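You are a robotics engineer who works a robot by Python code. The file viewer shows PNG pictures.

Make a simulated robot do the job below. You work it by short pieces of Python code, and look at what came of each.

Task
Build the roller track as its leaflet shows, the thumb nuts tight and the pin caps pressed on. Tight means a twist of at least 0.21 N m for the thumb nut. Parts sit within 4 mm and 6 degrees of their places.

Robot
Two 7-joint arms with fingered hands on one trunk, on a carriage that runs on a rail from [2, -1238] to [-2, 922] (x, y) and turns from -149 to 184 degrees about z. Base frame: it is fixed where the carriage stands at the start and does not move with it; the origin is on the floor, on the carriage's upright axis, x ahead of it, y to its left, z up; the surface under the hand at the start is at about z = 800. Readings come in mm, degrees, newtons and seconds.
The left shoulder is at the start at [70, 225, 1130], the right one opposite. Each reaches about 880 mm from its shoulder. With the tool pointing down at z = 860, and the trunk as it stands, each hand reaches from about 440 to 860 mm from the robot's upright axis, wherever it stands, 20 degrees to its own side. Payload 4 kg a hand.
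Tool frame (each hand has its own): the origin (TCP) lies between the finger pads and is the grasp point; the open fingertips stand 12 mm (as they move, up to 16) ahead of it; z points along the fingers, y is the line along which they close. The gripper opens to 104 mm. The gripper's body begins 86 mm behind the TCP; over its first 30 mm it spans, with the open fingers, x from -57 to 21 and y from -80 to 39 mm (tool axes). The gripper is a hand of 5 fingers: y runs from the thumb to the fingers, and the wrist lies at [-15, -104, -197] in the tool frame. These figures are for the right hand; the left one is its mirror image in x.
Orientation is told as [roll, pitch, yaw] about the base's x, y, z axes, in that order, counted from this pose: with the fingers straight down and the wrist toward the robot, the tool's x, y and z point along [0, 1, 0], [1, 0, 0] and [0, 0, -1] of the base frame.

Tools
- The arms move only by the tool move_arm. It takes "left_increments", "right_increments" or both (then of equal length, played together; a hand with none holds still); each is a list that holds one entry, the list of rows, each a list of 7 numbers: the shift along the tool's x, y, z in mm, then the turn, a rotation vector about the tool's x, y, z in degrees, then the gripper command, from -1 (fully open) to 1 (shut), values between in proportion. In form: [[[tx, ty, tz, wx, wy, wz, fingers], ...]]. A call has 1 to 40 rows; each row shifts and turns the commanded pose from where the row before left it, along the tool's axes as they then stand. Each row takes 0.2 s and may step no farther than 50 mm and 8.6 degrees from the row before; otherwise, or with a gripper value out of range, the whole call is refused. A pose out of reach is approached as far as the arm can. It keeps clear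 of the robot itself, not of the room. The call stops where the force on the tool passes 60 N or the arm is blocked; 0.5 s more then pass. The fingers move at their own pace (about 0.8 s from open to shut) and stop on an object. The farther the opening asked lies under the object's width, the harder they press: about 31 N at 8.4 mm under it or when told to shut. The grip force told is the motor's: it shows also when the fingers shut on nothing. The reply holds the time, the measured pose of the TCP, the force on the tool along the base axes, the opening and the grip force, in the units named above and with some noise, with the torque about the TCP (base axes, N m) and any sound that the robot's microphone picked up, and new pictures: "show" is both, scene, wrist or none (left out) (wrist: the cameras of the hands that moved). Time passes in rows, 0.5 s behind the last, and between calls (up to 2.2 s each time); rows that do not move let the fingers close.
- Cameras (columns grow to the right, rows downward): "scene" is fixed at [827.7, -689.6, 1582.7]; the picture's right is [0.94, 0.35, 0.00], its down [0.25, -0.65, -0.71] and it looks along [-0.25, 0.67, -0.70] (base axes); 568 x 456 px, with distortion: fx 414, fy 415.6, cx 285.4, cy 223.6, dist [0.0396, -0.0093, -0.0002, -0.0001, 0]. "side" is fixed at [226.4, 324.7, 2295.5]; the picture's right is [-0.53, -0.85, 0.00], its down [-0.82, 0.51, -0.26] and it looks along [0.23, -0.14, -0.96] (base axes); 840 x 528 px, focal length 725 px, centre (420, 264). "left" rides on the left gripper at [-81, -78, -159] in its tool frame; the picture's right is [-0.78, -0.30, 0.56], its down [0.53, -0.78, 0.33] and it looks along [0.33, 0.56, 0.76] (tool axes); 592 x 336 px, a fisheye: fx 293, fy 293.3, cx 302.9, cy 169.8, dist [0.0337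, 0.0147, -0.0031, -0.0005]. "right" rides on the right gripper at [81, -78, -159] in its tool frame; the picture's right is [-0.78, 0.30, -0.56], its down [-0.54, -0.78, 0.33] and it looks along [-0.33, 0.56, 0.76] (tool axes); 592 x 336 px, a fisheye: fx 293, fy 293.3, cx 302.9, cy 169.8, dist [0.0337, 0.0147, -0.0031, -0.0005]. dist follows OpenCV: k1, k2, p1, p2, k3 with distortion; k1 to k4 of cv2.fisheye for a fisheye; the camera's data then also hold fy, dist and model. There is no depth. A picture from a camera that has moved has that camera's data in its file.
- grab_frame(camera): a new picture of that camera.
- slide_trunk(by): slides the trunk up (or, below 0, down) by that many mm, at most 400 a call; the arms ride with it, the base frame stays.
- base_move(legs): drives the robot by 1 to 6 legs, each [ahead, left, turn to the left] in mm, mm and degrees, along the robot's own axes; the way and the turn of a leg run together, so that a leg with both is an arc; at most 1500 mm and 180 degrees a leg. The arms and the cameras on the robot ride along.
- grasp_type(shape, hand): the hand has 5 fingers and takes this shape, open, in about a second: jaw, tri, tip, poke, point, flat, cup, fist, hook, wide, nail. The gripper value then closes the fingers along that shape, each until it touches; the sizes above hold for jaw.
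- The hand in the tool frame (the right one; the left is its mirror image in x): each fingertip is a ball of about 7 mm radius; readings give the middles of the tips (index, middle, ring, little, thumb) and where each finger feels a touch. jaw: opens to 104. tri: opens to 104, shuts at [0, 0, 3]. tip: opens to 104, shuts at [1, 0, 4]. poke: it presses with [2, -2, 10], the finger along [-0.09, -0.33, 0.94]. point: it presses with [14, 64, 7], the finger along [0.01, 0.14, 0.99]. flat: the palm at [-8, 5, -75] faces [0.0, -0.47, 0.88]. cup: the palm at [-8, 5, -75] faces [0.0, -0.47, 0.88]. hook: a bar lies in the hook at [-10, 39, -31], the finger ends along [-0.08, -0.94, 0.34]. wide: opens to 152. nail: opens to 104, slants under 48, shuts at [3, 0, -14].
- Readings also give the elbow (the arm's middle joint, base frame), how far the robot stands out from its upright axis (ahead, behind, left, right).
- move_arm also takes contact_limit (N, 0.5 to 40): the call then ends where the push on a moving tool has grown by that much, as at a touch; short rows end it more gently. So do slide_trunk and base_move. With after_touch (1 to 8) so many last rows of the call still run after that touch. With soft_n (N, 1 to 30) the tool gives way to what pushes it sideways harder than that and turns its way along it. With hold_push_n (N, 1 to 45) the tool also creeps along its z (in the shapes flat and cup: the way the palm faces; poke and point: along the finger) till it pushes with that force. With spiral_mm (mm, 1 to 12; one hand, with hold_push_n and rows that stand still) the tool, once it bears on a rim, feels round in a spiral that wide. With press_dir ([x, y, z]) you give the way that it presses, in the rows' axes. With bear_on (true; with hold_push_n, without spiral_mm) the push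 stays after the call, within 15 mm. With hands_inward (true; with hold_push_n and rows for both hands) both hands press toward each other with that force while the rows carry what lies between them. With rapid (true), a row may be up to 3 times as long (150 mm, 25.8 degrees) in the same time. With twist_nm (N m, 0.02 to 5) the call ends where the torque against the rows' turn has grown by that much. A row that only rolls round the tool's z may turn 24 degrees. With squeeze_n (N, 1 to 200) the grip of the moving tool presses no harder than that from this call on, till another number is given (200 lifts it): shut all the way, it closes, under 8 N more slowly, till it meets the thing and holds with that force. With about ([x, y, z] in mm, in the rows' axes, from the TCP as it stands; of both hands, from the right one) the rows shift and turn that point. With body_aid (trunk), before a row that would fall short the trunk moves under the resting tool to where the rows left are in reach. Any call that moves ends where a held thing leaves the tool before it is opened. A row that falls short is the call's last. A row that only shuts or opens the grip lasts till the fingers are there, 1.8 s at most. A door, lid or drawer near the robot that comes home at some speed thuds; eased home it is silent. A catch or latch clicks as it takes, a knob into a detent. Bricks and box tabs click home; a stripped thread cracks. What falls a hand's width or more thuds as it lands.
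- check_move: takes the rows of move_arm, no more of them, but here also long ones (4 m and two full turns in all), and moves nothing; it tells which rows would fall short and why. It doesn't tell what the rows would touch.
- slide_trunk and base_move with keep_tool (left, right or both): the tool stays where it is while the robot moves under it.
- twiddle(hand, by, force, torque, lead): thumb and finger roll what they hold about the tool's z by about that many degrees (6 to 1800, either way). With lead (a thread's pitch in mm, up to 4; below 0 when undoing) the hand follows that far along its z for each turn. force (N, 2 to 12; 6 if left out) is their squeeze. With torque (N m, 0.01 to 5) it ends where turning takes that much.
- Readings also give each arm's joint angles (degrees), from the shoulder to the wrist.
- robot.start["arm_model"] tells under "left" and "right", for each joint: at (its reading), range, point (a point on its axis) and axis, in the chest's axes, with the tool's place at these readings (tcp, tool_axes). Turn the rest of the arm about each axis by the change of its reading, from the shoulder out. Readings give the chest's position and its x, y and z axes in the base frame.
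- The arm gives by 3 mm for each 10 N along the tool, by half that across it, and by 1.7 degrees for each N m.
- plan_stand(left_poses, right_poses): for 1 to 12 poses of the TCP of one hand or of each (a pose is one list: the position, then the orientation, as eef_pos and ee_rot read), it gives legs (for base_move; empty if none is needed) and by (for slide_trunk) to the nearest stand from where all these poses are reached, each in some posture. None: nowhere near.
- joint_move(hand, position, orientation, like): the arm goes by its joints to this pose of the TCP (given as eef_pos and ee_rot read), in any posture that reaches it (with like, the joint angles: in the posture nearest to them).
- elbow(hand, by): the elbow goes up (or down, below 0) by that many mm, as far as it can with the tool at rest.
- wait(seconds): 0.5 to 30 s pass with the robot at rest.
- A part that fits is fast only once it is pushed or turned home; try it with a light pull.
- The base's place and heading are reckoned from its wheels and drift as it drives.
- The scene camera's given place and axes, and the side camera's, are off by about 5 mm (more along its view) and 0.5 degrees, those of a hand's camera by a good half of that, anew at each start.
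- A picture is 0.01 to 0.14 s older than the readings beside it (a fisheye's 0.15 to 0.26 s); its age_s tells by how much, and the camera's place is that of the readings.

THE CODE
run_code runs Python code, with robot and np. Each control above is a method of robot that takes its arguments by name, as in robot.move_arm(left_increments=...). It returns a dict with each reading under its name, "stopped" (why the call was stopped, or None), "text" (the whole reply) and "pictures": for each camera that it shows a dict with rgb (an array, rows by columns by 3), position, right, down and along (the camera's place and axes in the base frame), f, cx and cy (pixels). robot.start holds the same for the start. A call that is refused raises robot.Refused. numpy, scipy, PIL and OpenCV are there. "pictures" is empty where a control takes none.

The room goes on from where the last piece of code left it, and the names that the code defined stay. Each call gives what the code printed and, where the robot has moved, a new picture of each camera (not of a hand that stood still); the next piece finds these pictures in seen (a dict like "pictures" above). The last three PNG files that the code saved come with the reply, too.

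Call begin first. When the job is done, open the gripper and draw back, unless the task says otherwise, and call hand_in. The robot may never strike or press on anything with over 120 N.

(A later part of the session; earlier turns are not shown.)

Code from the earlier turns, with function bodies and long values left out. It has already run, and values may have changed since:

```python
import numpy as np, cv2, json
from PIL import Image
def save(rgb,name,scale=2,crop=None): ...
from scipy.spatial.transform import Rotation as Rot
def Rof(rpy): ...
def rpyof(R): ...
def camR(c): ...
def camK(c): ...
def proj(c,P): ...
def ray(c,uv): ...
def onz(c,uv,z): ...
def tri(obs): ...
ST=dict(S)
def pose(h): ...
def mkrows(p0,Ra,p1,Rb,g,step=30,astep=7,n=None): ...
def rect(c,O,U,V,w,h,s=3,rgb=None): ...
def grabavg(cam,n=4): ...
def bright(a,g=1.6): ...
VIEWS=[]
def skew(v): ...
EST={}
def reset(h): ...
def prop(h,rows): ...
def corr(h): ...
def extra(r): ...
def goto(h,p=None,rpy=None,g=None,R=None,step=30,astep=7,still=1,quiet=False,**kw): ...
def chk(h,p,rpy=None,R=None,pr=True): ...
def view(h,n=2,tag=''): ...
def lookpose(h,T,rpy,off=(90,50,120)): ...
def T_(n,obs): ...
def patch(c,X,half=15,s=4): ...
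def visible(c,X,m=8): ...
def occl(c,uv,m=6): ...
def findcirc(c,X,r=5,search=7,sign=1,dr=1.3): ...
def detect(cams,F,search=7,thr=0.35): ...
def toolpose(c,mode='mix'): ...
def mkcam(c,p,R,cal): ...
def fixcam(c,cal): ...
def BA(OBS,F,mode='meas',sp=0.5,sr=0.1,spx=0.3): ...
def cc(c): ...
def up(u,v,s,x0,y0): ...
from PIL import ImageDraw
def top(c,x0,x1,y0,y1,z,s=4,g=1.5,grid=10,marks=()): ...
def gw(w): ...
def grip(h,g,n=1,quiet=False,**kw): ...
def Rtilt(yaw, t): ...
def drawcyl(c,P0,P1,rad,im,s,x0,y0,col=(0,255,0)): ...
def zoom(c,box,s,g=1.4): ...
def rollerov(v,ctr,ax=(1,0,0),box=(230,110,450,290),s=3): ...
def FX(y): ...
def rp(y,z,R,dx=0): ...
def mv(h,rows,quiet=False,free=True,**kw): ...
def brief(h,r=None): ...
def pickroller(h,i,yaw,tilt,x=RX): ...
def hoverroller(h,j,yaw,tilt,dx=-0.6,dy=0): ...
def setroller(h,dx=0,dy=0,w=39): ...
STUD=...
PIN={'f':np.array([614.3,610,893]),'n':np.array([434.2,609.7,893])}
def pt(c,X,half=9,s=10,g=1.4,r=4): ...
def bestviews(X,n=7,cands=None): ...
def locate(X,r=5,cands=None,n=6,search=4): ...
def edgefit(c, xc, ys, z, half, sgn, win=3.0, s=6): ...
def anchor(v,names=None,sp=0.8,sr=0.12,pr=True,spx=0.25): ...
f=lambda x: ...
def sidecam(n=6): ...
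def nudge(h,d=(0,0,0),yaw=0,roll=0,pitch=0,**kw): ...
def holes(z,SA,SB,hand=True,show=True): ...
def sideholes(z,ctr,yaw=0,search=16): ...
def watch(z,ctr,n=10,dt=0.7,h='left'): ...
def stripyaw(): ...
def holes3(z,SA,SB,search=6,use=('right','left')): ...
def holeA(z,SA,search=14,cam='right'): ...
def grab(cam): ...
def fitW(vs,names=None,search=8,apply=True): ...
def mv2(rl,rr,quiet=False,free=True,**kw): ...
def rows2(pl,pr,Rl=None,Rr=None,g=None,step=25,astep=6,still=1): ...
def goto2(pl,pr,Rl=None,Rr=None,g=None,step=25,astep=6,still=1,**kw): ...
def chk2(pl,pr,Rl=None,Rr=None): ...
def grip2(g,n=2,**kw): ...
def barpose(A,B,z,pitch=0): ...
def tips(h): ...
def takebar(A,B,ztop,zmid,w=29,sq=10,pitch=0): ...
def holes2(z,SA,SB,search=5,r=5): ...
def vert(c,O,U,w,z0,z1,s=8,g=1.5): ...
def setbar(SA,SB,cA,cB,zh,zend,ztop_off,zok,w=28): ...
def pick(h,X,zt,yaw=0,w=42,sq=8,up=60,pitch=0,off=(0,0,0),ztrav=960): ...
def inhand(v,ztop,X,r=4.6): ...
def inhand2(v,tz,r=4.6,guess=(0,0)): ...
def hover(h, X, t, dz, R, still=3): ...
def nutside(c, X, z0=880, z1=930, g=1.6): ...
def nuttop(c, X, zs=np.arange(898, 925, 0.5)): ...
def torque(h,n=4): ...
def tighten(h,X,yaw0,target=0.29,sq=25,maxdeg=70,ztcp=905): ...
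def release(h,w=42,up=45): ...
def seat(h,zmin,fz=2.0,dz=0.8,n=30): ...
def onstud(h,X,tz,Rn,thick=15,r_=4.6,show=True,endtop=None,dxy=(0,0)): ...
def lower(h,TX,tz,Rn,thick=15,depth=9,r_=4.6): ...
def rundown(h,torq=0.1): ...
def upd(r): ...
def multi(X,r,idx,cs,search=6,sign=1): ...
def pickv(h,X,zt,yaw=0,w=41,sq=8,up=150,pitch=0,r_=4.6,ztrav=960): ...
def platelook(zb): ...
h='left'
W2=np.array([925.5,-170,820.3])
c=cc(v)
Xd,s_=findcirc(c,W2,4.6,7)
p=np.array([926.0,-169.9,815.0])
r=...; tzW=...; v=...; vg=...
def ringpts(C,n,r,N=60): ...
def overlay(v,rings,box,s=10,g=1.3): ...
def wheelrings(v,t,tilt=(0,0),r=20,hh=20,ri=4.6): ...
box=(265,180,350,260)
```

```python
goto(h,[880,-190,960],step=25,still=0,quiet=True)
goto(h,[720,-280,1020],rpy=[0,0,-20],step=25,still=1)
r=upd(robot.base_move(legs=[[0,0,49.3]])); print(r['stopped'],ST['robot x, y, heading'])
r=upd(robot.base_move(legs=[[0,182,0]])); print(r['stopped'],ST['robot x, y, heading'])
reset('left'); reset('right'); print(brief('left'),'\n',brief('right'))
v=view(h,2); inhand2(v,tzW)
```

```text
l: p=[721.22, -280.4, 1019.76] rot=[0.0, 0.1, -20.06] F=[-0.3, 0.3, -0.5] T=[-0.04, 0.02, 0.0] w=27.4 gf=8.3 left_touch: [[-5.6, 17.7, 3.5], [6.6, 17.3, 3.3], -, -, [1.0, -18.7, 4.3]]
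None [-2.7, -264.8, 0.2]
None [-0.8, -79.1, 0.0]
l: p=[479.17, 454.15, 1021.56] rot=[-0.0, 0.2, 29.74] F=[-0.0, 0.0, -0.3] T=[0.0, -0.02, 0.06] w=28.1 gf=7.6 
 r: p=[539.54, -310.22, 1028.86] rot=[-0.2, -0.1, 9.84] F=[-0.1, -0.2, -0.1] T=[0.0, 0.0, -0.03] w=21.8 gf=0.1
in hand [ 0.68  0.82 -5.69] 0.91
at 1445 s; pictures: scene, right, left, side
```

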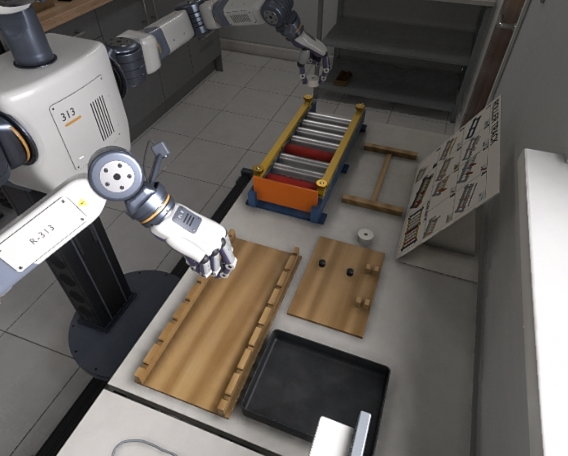

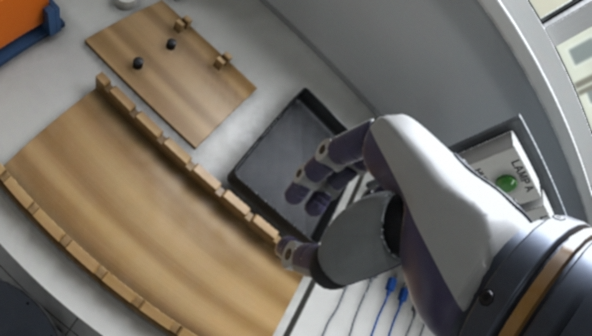

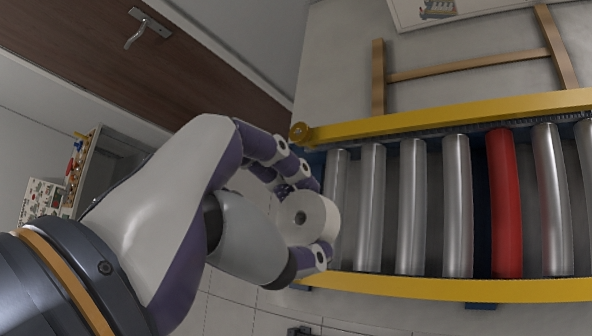

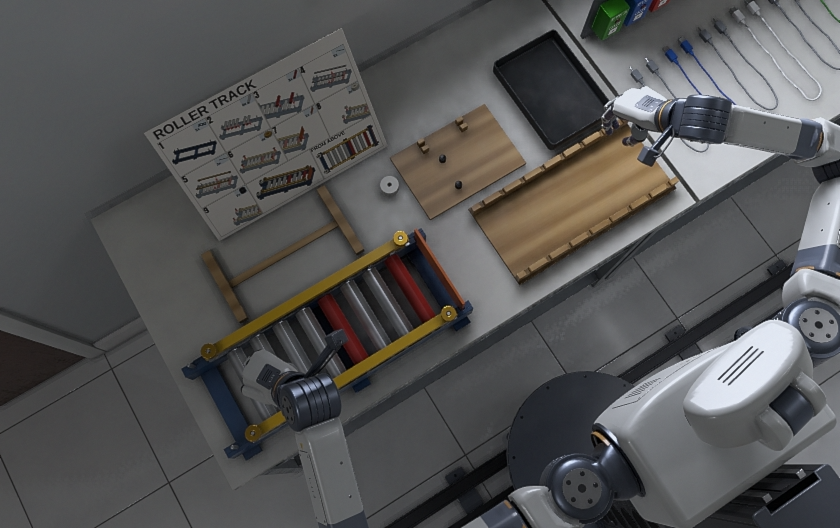

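```python
Rn=Rof([0,0,30])
print(chk(h,[614.3,610,875],R=Rn))
X=PIN['f'].copy() if isinstance(PIN['f'],np.ndarray) else np.array(PIN['f'],float)
TX=onstud(h,X,tzW,Rn); print(TX,brief(h))
v=VIEWS[-1]; c=cc(v)
save(np.hstack([top(c,585,645,540,650,893,7),top(c,585,645,540,650,860,7)]),'b.png',1)
save(nutside(c,X,850,910),'c.png',1)
```

```text
True
in hand [ 0.79  0.88 -5.69] 0.91
l: p=[614.17, 609.23, 954.46] rot=[0.0, 0.3, 29.74] F=[0.3, 0.5, -0.1] T=[-0.03, 0.0, -0.01] w=28.1 gf=7.6 left_touch: [[-7.7, 16.9, 3.5], [7.1, 18.0, 4.0], -, -, [1.3, -17.6, 2.9]]
[614.35 610.02 893.  ] l: p=[614.17, 609.23, 954.46] rot=[0.0, 0.3, 29.74] F=[0.3, 0.5, -0.1] T=[-0.03, 0.0, -0.01] w=28.1 gf=7.6
at 1448 s; pictures: scene, left, side, a.png, b.png, c.png
```

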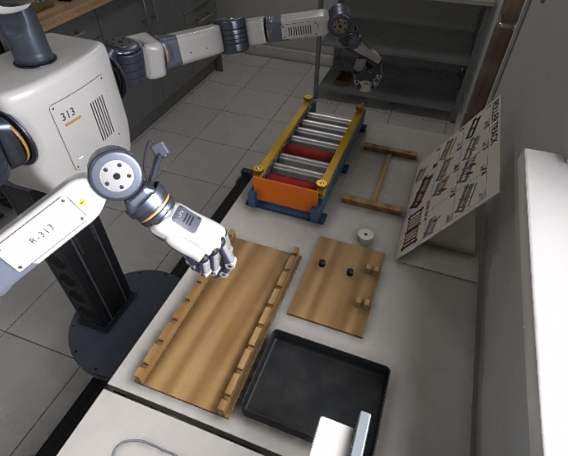

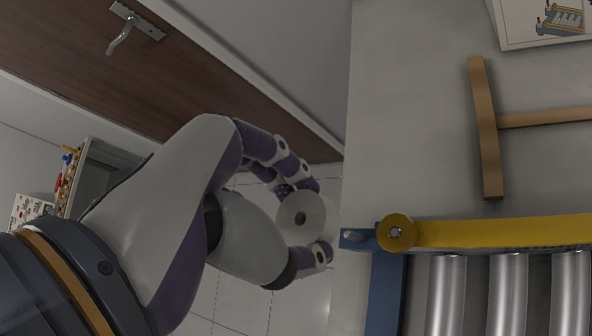

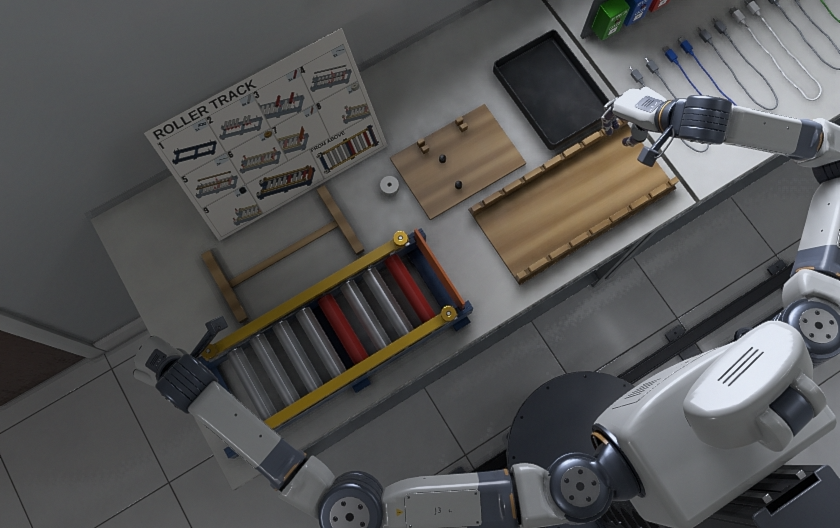

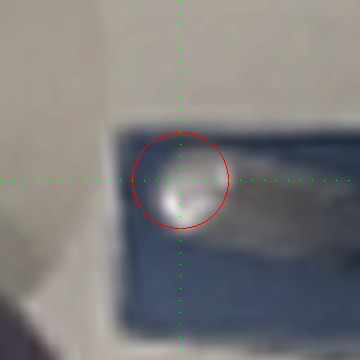

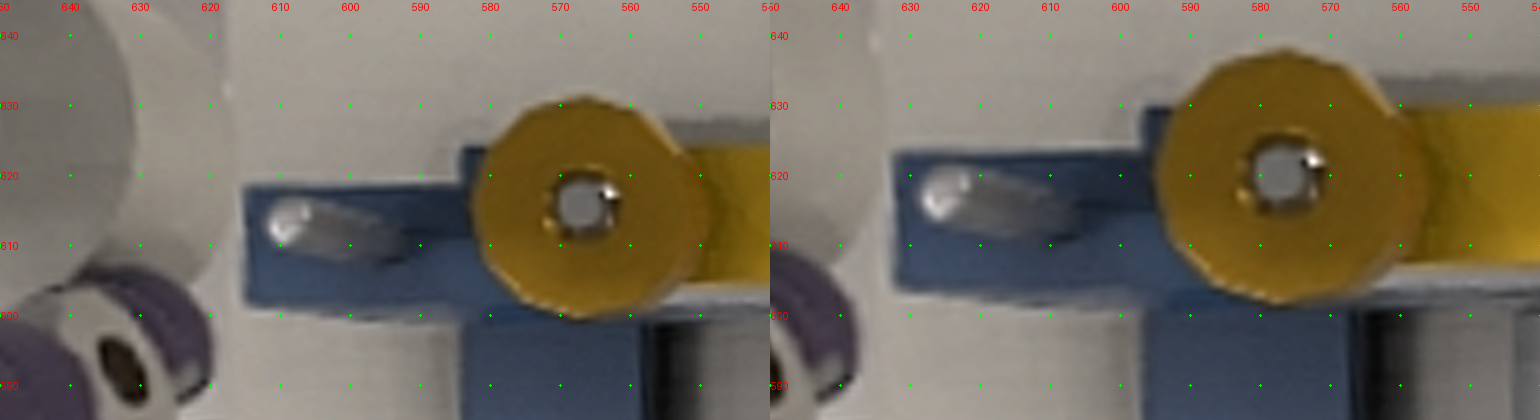

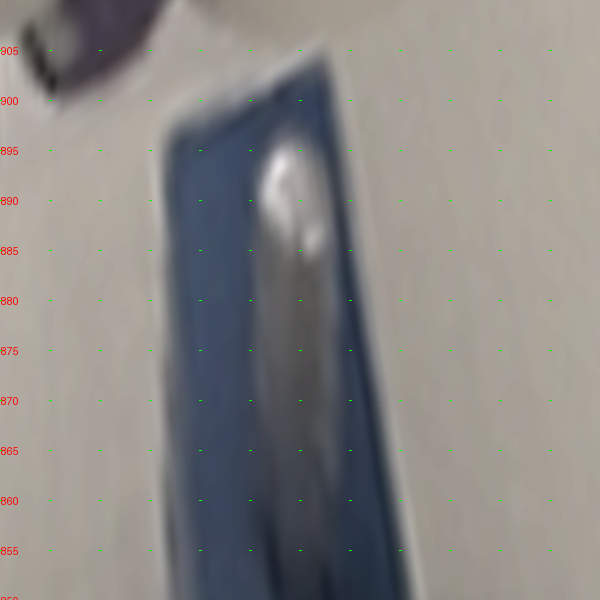

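```python
save(np.hstack([pt(c,STUD['fB'],15,12,1.6),pt(c,[614,610,889],15,12,1.6),pt(c,[614,610,860],15,12,1.6)]),'b.png',1)
TX=TX+[-0.4,-0.1,0]
tp=lower(h,TX,tzW,Rn,thick=20,depth=14)
v=view(h,2); save(overlay(v,wheelrings(v,inhand2(v,tzW)),(255,170,400,270)),'a.png',1)
```

```text
in hand [ 1.21  0.4  -5.69] 0.9
l: p=[613.97, 608.43, 911.86] rot=[-0.1, -0.2, 30.24] F=[0.1, -0.1, -0.6] T=[-0.02, 0.01, 0.04] w=28.4 gf=7.9 left_touch: [[-7.0, 17.3, 4.4], [6.7, 18.0, 3.7], -, -, [0.7, -18.0, 2.8]]
in hand [ 1.14  0.52 -5.68] 0.91
l: p=[614.07, 608.83, 894.76] rot=[-0.1, -0.2, 30.24] F=[-0.2, -1.0, 0.2] T=[-0.03, -0.01, -0.02] w=29.0 gf=7.6 left_touch: [[-7.2, 17.0, 3.8], [7.6, 17.2, 4.2], -, -, [0.5, -18.1, 3.1]]
top 900.4434862749375
in hand [ 1.35  0.78 -5.68] 0.88
at 1454 s; pictures: scene, left, side, b.png, a.png
```

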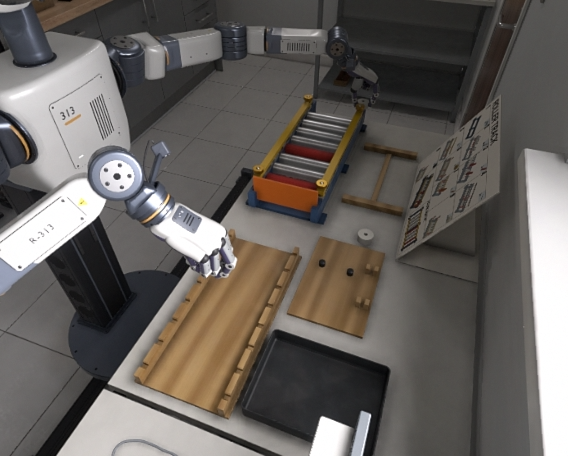

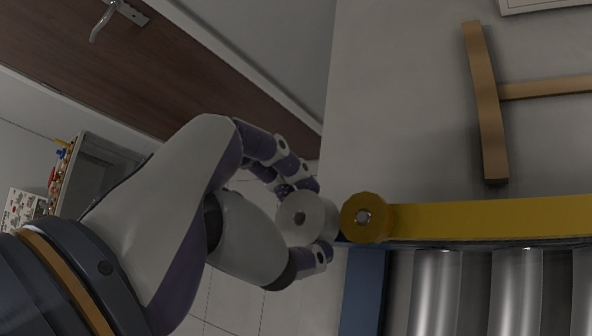

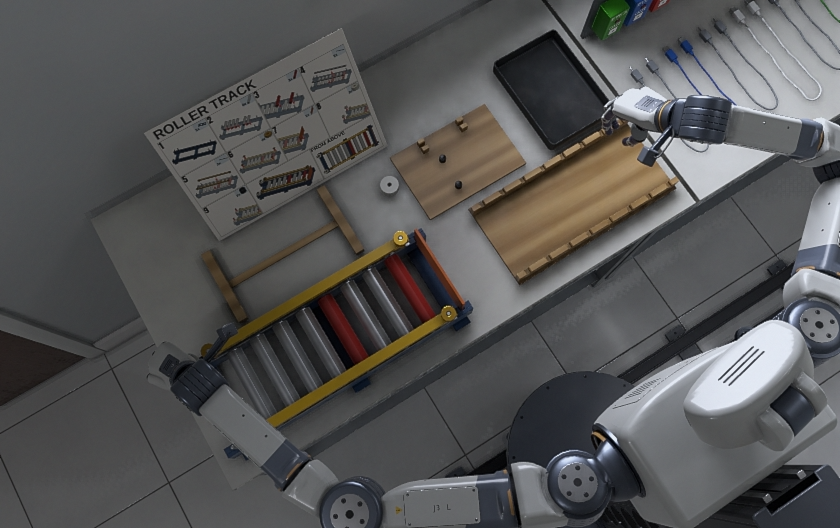

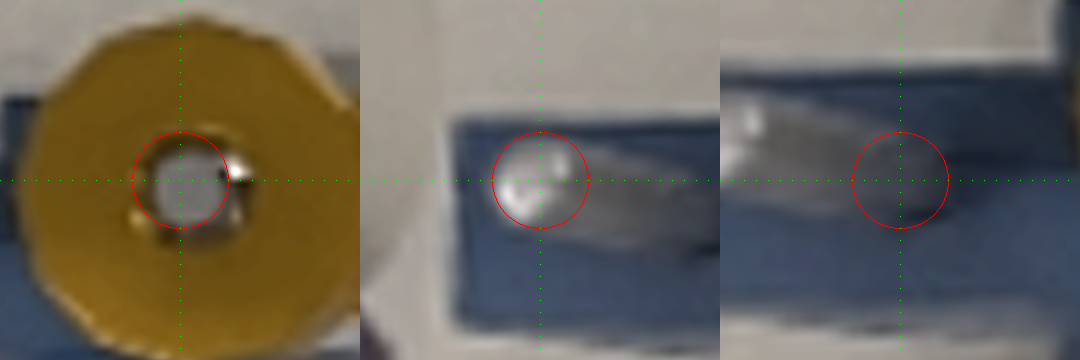

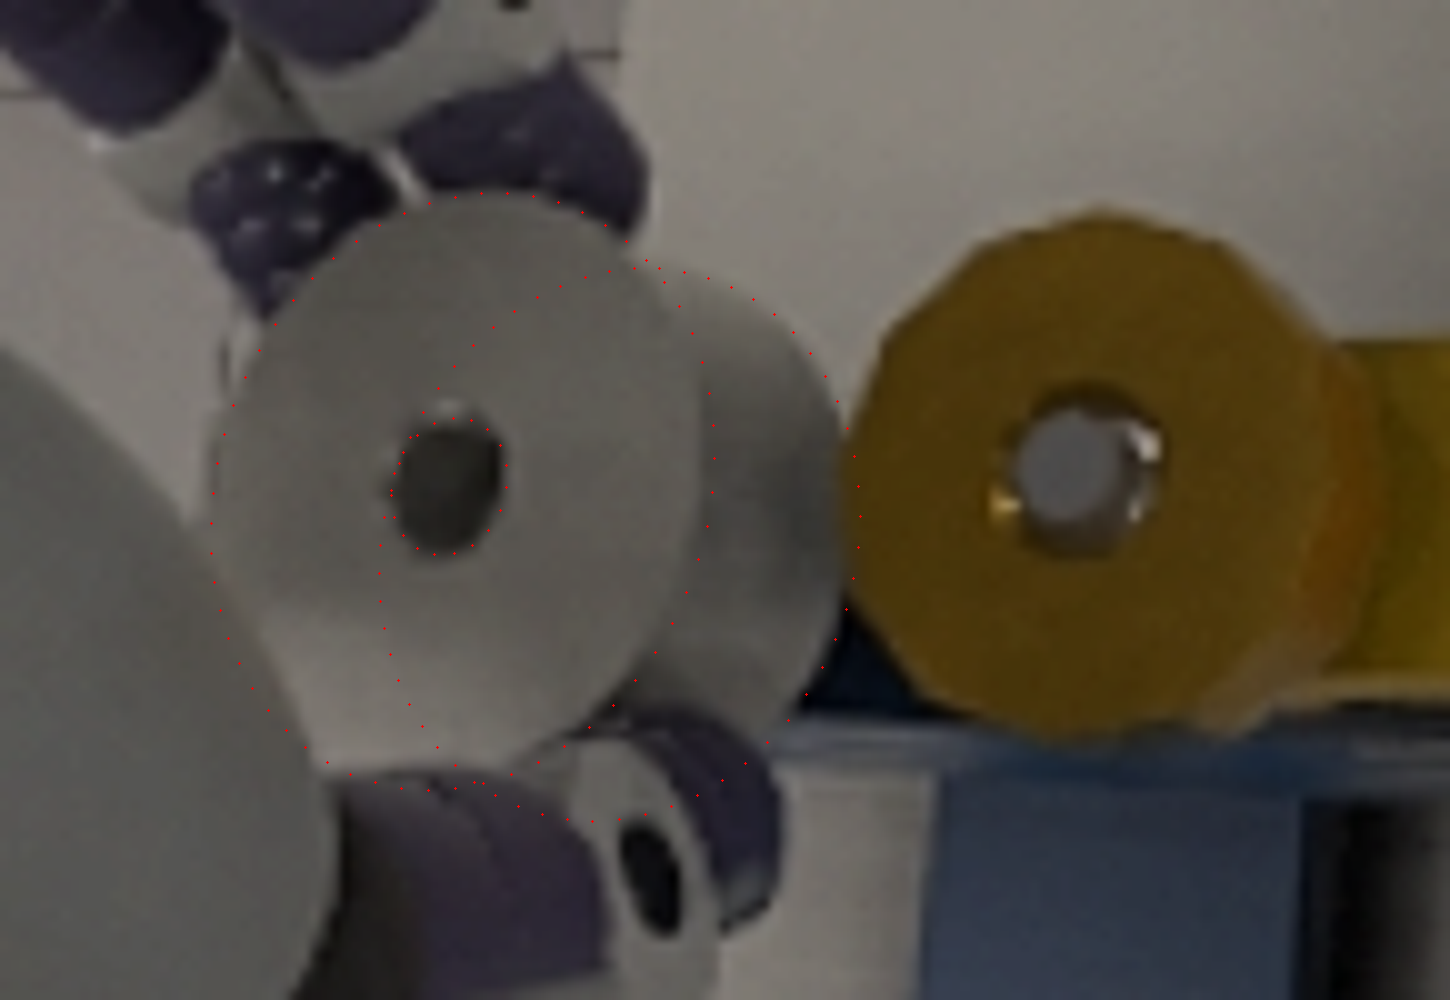

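```python
r=goto(h,EST[h]['p']+[0,0,-16],step=1.2,still=2,contact_limit=3.5,free=False)
r=seat(h,871.5,fz=2.0); print('top',EST[h]['p'][2]-tzW)
v=view(h,2); save(overlay(v,wheelrings(v,inhand2(v,tzW)),(255,170,400,270)),'a.png',1)
```

```text
l: p=[613.97, 607.63, 878.26] rot=[-0.1, -0.2, 30.24] F=[-0.1, -0.3, 0.0] T=[0.02, -0.01, 0.02] w=29.9 gf=8.2 left_touch: [[-7.2, 16.8, 4.2], [7.1, 18.2, 4.3], -, -, [1.2, -19.1, 3.4]]
seat l: p=[614.37, 608.43, 872.46] rot=[-0.1, -0.3, 30.24] F=[0.6, 0.7, 2.1] T=[0.05, -0.01, 0.05] w=30.1 gf=7.9
top 877.3996505571062
in hand [ 2.72 -0.95 -5.69] 0.43
at 1463 s; pictures: scene, left, side, a.png
```

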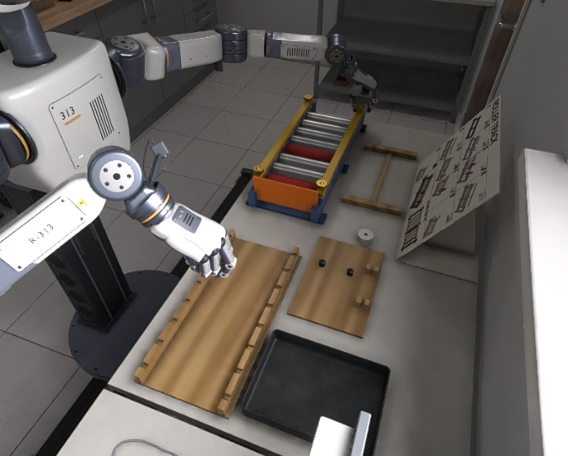

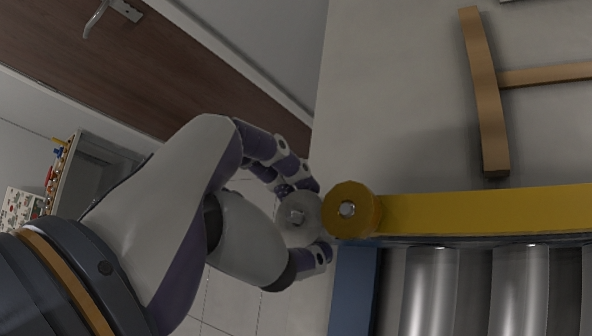

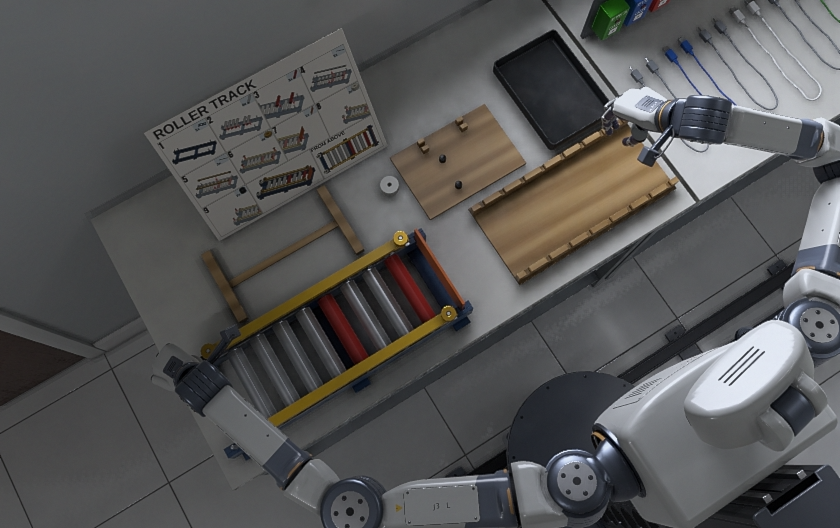

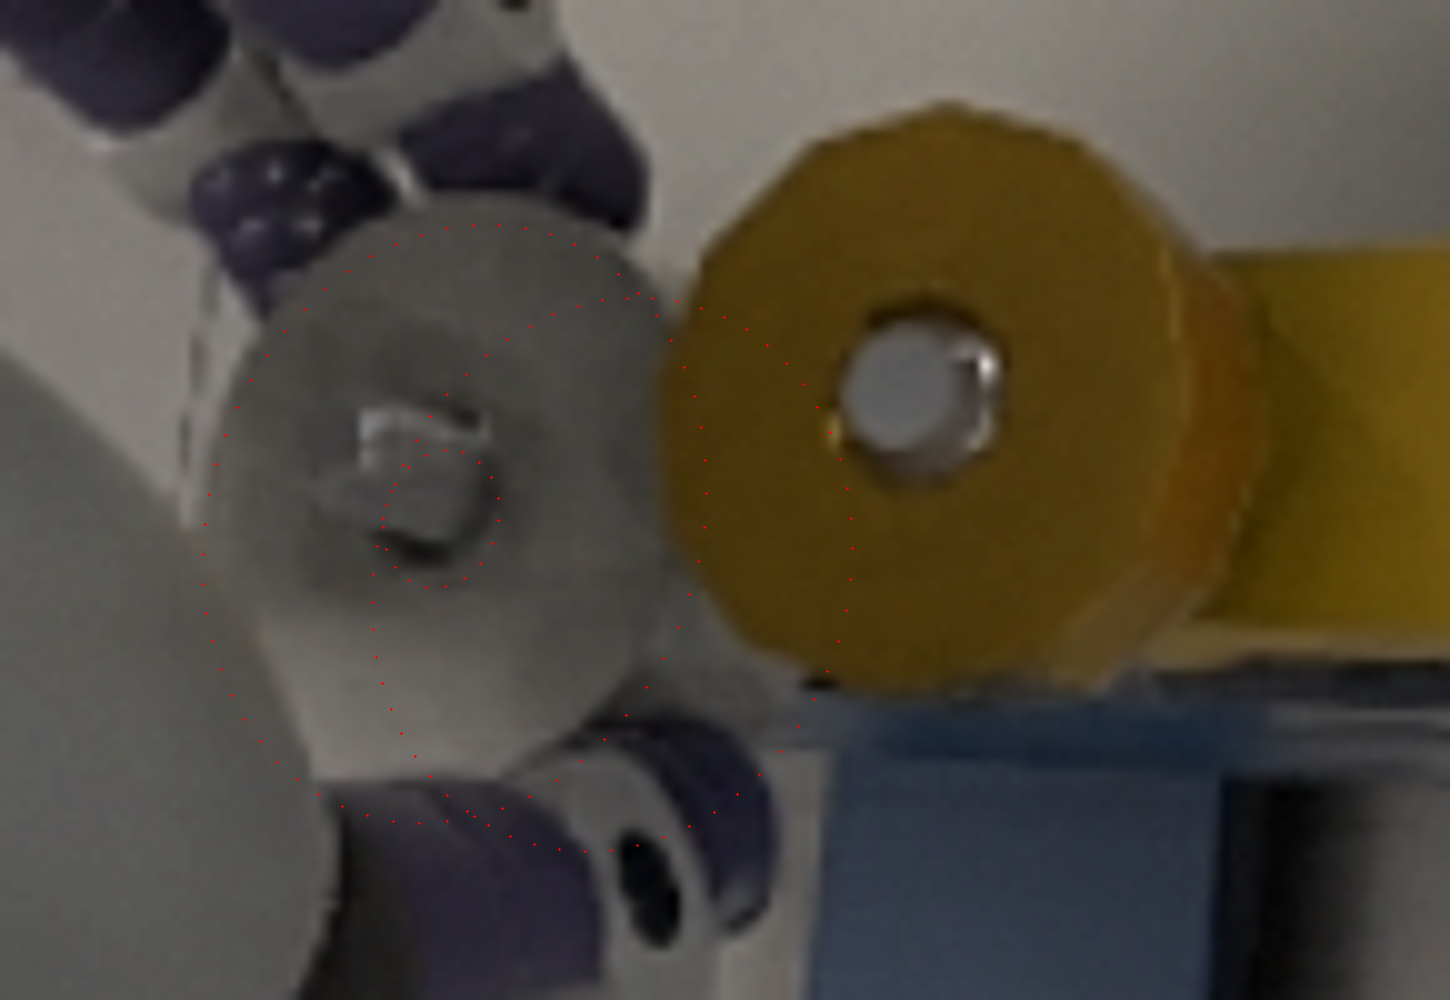

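```python
release(h,w=48,up=60); print(brief(h))
v=view(h,3); c=cc(v); vWf=v
save(np.hstack([pt(c,[614,610,879.5],25,12,1.4,20),nutside(c,np.array([614,610,890.]),860,910)[:600]]) if False else pt(c,[614,610,879.5],25,12,1.4,20),'a.png',1)
goto(h,[600,560,1000],still=0,quiet=True)
goto(h,[700,200,1000],rpy=[0,0,0],still=0,quiet=True)
W1=np.array([756.15,78.2,820.25])
goto(h,[756,78,960],g=gw(54),still=1,quiet=True)
goto(h,[756,78,890],step=20,still=3)
v=view(h,3); c=cc(v); Xd,s_=findcirc(c,W1,4.6,7); print(Xd,s_, EST[h]['p']-toolpose(v)[0])
save(pt(c,Xd,30,10,1.2,20),'b.png',1)
```

```text
l: p=[612.97, 609.13, 953.76] rot=[-0.1, -0.3, 30.24] F=[-0.2, 0.3, 0.4] T=[0.0, 0.02, 0.01] w=47.8 gf=0.0
l: p=[758.0, 78.52, 888.86] rot=[0.2, -0.1, 0.04] F=[0.1, -0.2, -0.3] T=[-0.03, -0.01, -0.01] w=52.6 gf=0.0 
[756.84  77.39 820.25] 0.9707398579835164 [-0.11  0.14 -0.32]
at 1476 s; pictures: scene, left, side, a.png, b.png
```

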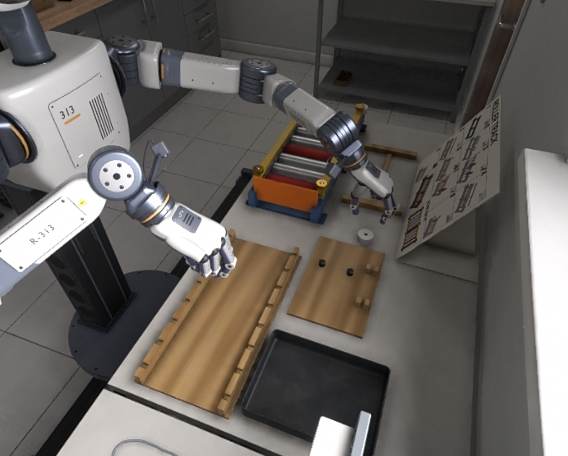

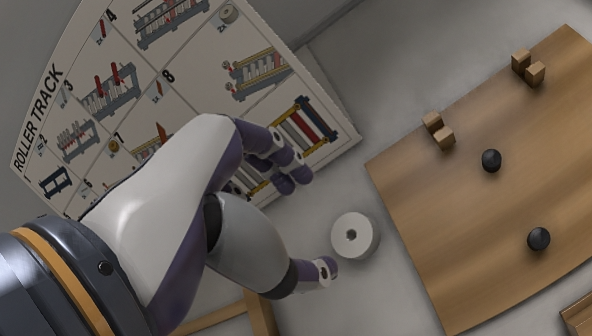

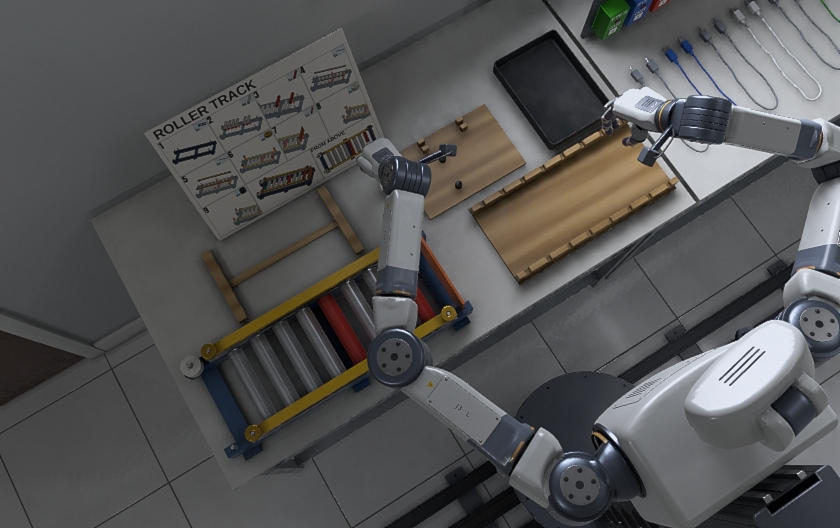

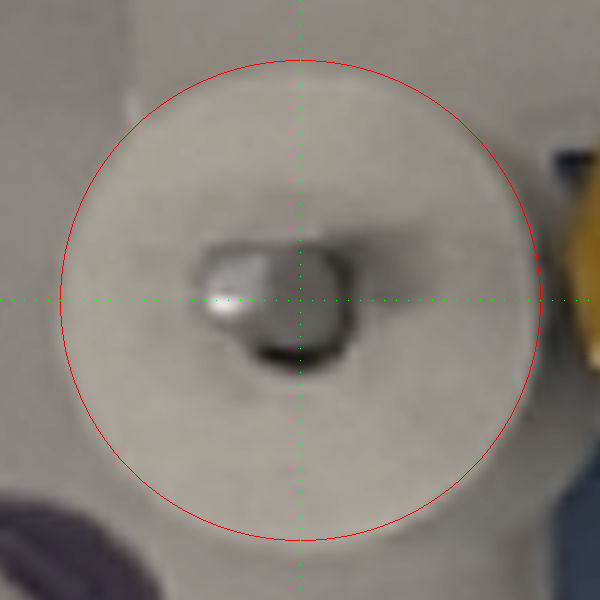

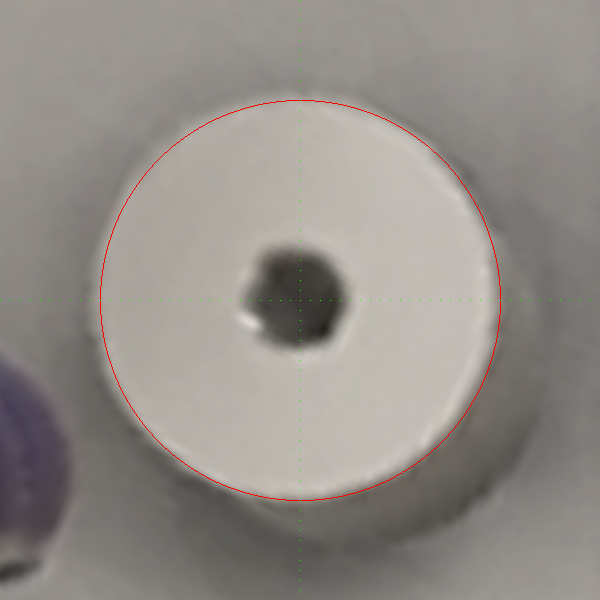

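```python
vcap0=v
p=np.array([756.8,77.6,815.0])
goto(h,p+[0,0,24],still=1,quiet=True)
r=goto(h,p,step=4,still=2,contact_limit=4)
if not r['stopped']:
    grip(h,1,3,squeeze_n=8); vg=view(h,2); vcap1=vg
    t=inhand(vg,820.25,p); tzW=t[2]
    goto(h,p+[0,0,10],step=3,still=1,quiet=True); r=goto(h,p+[0,0,170],step=15,still=3)
    v=view(h,2); t=inhand2(v,tzW)
    goto(h,[500,500,990],rpy=[0,0,20],step=25,still=0,quiet=True)
    Rn=Rof([0,0,20]); X=np.array(PIN['n'],float)
    TX=onstud(h,X,tzW,Rn); print(TX)
    v=VIEWS[-1]; c=cc(v)
    save(np.hstack([pt(c,STUD['nB'],15,12,1.6),pt(c,X-[0,0,4],15,12,1.6),pt(c,X-[0,0,33],15,12,1.6)]),'b.png',1)
    save(overlay(v,wheelrings(v,inhand2(v,tzW)),(255,170,400,270)),'c.png',1)
```

```text
l: p=[756.2, 78.12, 814.16] rot=[0.2, 0.0, 0.04] F=[0.2, 0.2, 0.2] T=[0.02, 0.01, -0.03] w=52.6 gf=0.1 
l: p=[756.3, 78.02, 814.56] rot=[0.2, -0.1, 0.04] F=[-0.2, 0.3, 0.2] T=[0.01, -0.01, 0.01] w=31.1 gf=6.3 left_touch: [[-7.7, 15.3, 4.5], [6.3, 17.2, 4.4], -, -, [2.6, -21.1, 3.3]]
in hand [ 0.81 -0.73 -5.27] 0.89
l: p=[756.0, 76.12, 986.26] rot=[0.2, -0.1, 0.04] F=[0.2, -0.3, -0.1] T=[-0.01, -0.01, -0.01] w=30.0 gf=8.2 left_touch: [[-6.8, 16.1, 4.2], [7.3, 16.1, 3.2], -, -, [-0.4, -19.9, 3.2]]
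in hand [-0.13 -0.75 -5.27] 0.97
in hand [ 0.8  -1.31 -5.27] 0.93
l: p=[435.97, 608.92, 955.66] rot=[-0.2, -0.1, 19.64] F=[-0.0, -0.3, 0.0] T=[-0.01, -0.01, 0.0] w=29.4 gf=8.3 left_touch: [[-6.8, 15.8, 4.3], [6.6, 16.9, 3.8], -, -, [1.6, -21.1, 3.3]]
[433.84 609.82 893.  ]
in hand [ 0.66 -1.09 -5.28] 0.93
at 1491 s; pictures: scene, left, side, a.png, b.png, c.png
```

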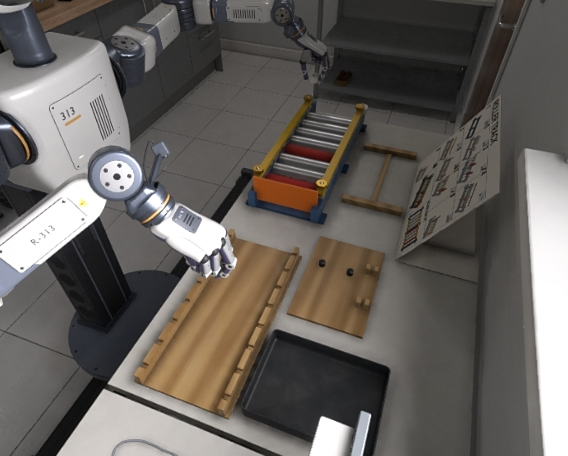

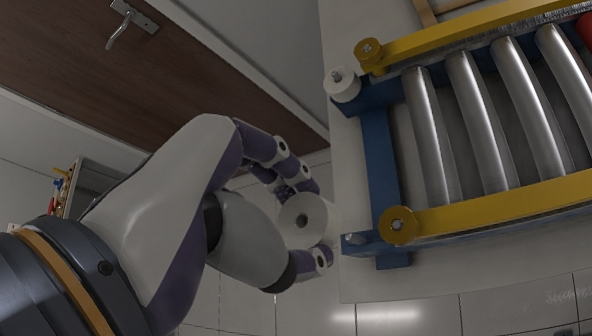

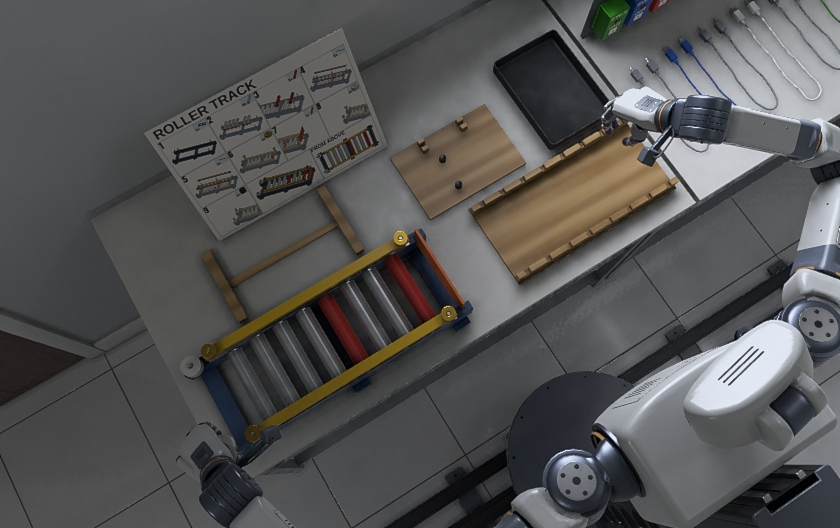

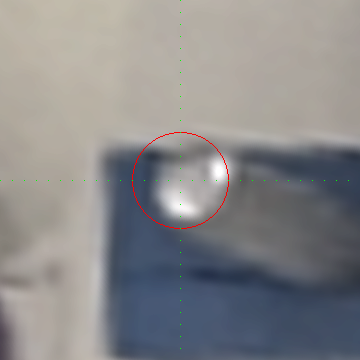

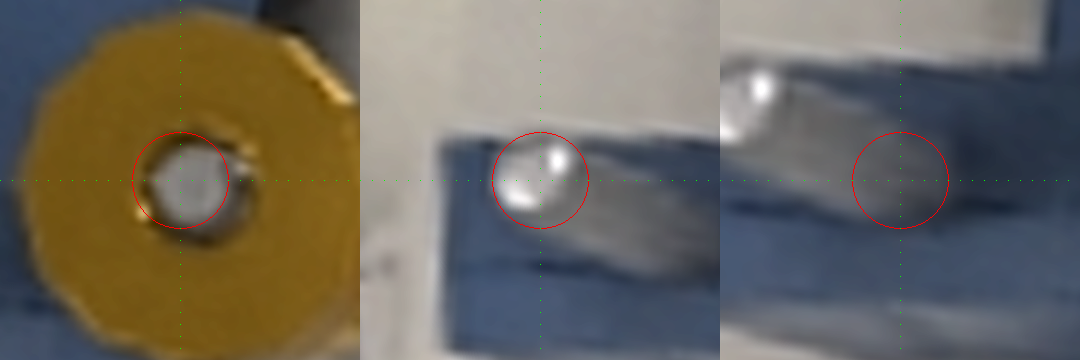

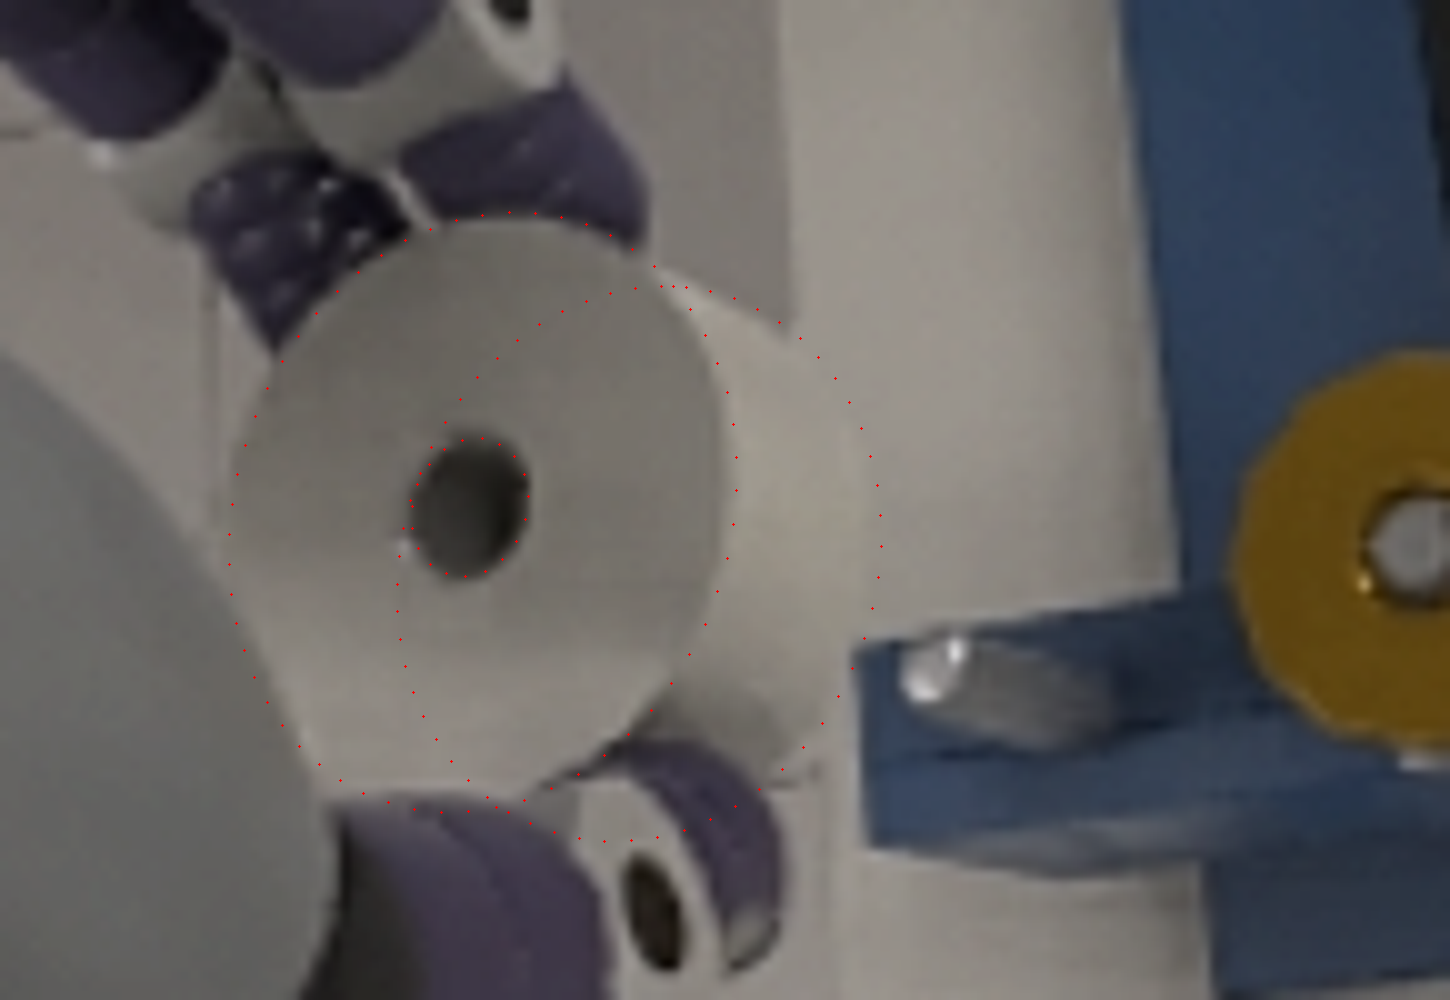

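```python
TX=TX+[0.2,-0.1,0]
tp=lower(h,TX,tzW,Rn,thick=20,depth=14)
if tp<902:
    r=goto(h,EST[h]['p']+[0,0,-16],step=1.2,still=2,contact_limit=3.5,free=False)
    if not r['stopped']:
        r=seat(h,871.,fz=2.0); print('top',EST[h]['p'][2]-tzW)
v=view(h,2); save(bright(v['rgb'],1.3),'a.png',8,(255,170,400,270))
```

```text
in hand [ 0.72 -1.07 -5.28] 0.93
l: p=[436.77, 609.02, 910.66] rot=[-0.2, -0.1, 19.64] F=[-0.0, 0.0, -0.5] T=[0.01, -0.03, 0.01] w=29.4 gf=7.9 left_touch: [[-6.3, 16.6, 4.5], [6.0, 16.3, 3.6], -, -, [0.6, -21.3, 3.5]]
in hand [ 0.72 -1.07 -5.27] 0.92
l: p=[436.47, 608.42, 894.56] rot=[-0.1, -0.1, 19.64] F=[0.8, -0.8, 0.4] T=[0.03, -0.02, 0.01] w=29.1 gf=8.0 left_touch: [[-6.3, 14.9, 4.0], [6.4, 16.2, 4.1], -, -, [1.1, -21.5, 2.8]]
top 899.8323277350677
l: p=[434.87, 608.52, 879.56] rot=[-0.1, -0.1, 19.64] F=[-0.5, -0.7, -0.0] T=[-0.02, 0.02, 0.01] w=29.2 gf=8.2 left_touch: [[-6.6, 15.2, 3.5], [6.3, 16.5, 4.5], -, -, [1.0, -21.0, 3.2]]
seat l: p=[435.47, 607.82, 875.36] rot=[-0.1, -0.2, 19.74] F=[0.2, 0.5, 3.4] T=[0.0, -0.01, 0.0] w=29.2 gf=8.2
top 877.3974021425165
at 1507 s; pictures: scene, left, side, a.png
```

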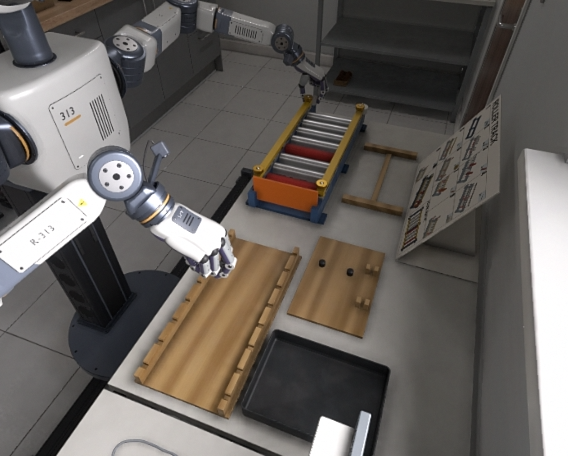

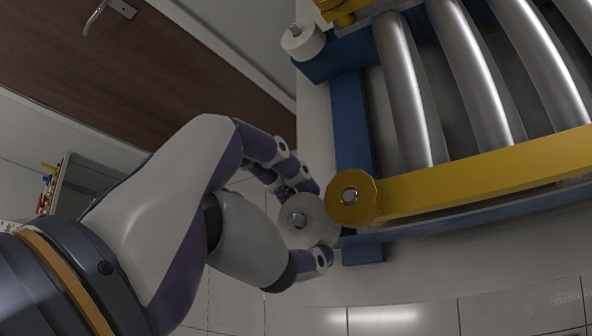

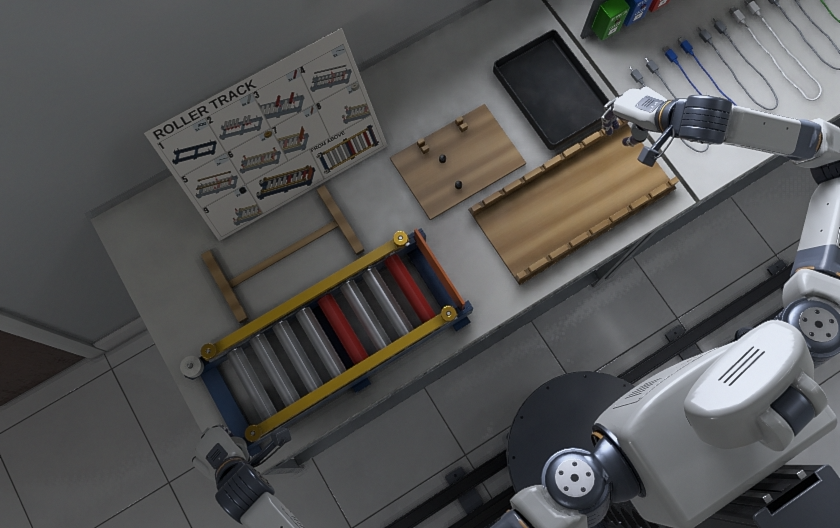

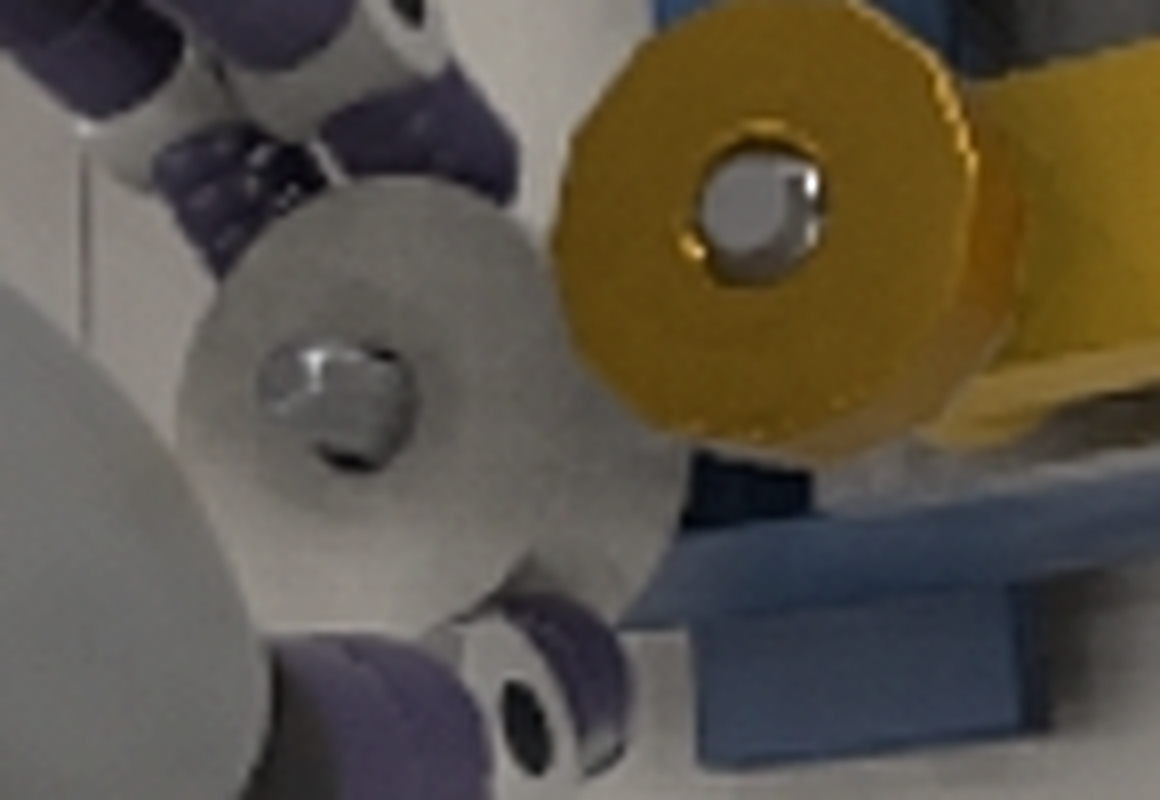

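```python
release(h,w=48,up=60); print(brief(h))
v=view(h,3); c=cc(v); vWn=v
save(pt(c,[434.2,609.7,879.5],25,12,1.4,20),'a.png',1)
ims=[]
for vv in (vcap0,vcap1):
    c=cc(vv); row=[]
    for X in ([747,-52,815.],[678,-49.5,815.]):
        u=proj(c,np.array([X]))[0]; b=(int(u[0]-22),int(u[1]-22),int(u[0]+22),int(u[1]+22))
        row.append(np.array(Image.fromarray(bright(vv['rgb'],2.0)).crop(b).resize((440,440),Image.BICUBIC)))
    ims.append(np.hstack(row))
save(np.vstack(ims),'b.png',1)
```

```text
l: p=[435.37, 608.92, 953.56] rot=[-0.1, -0.1, 19.64] F=[-0.3, -0.1, 0.8] T=[0.02, -0.03, -0.05] w=47.0 gf=0.0
at 1511 s; pictures: scene, left, side, a.png, b.png
```

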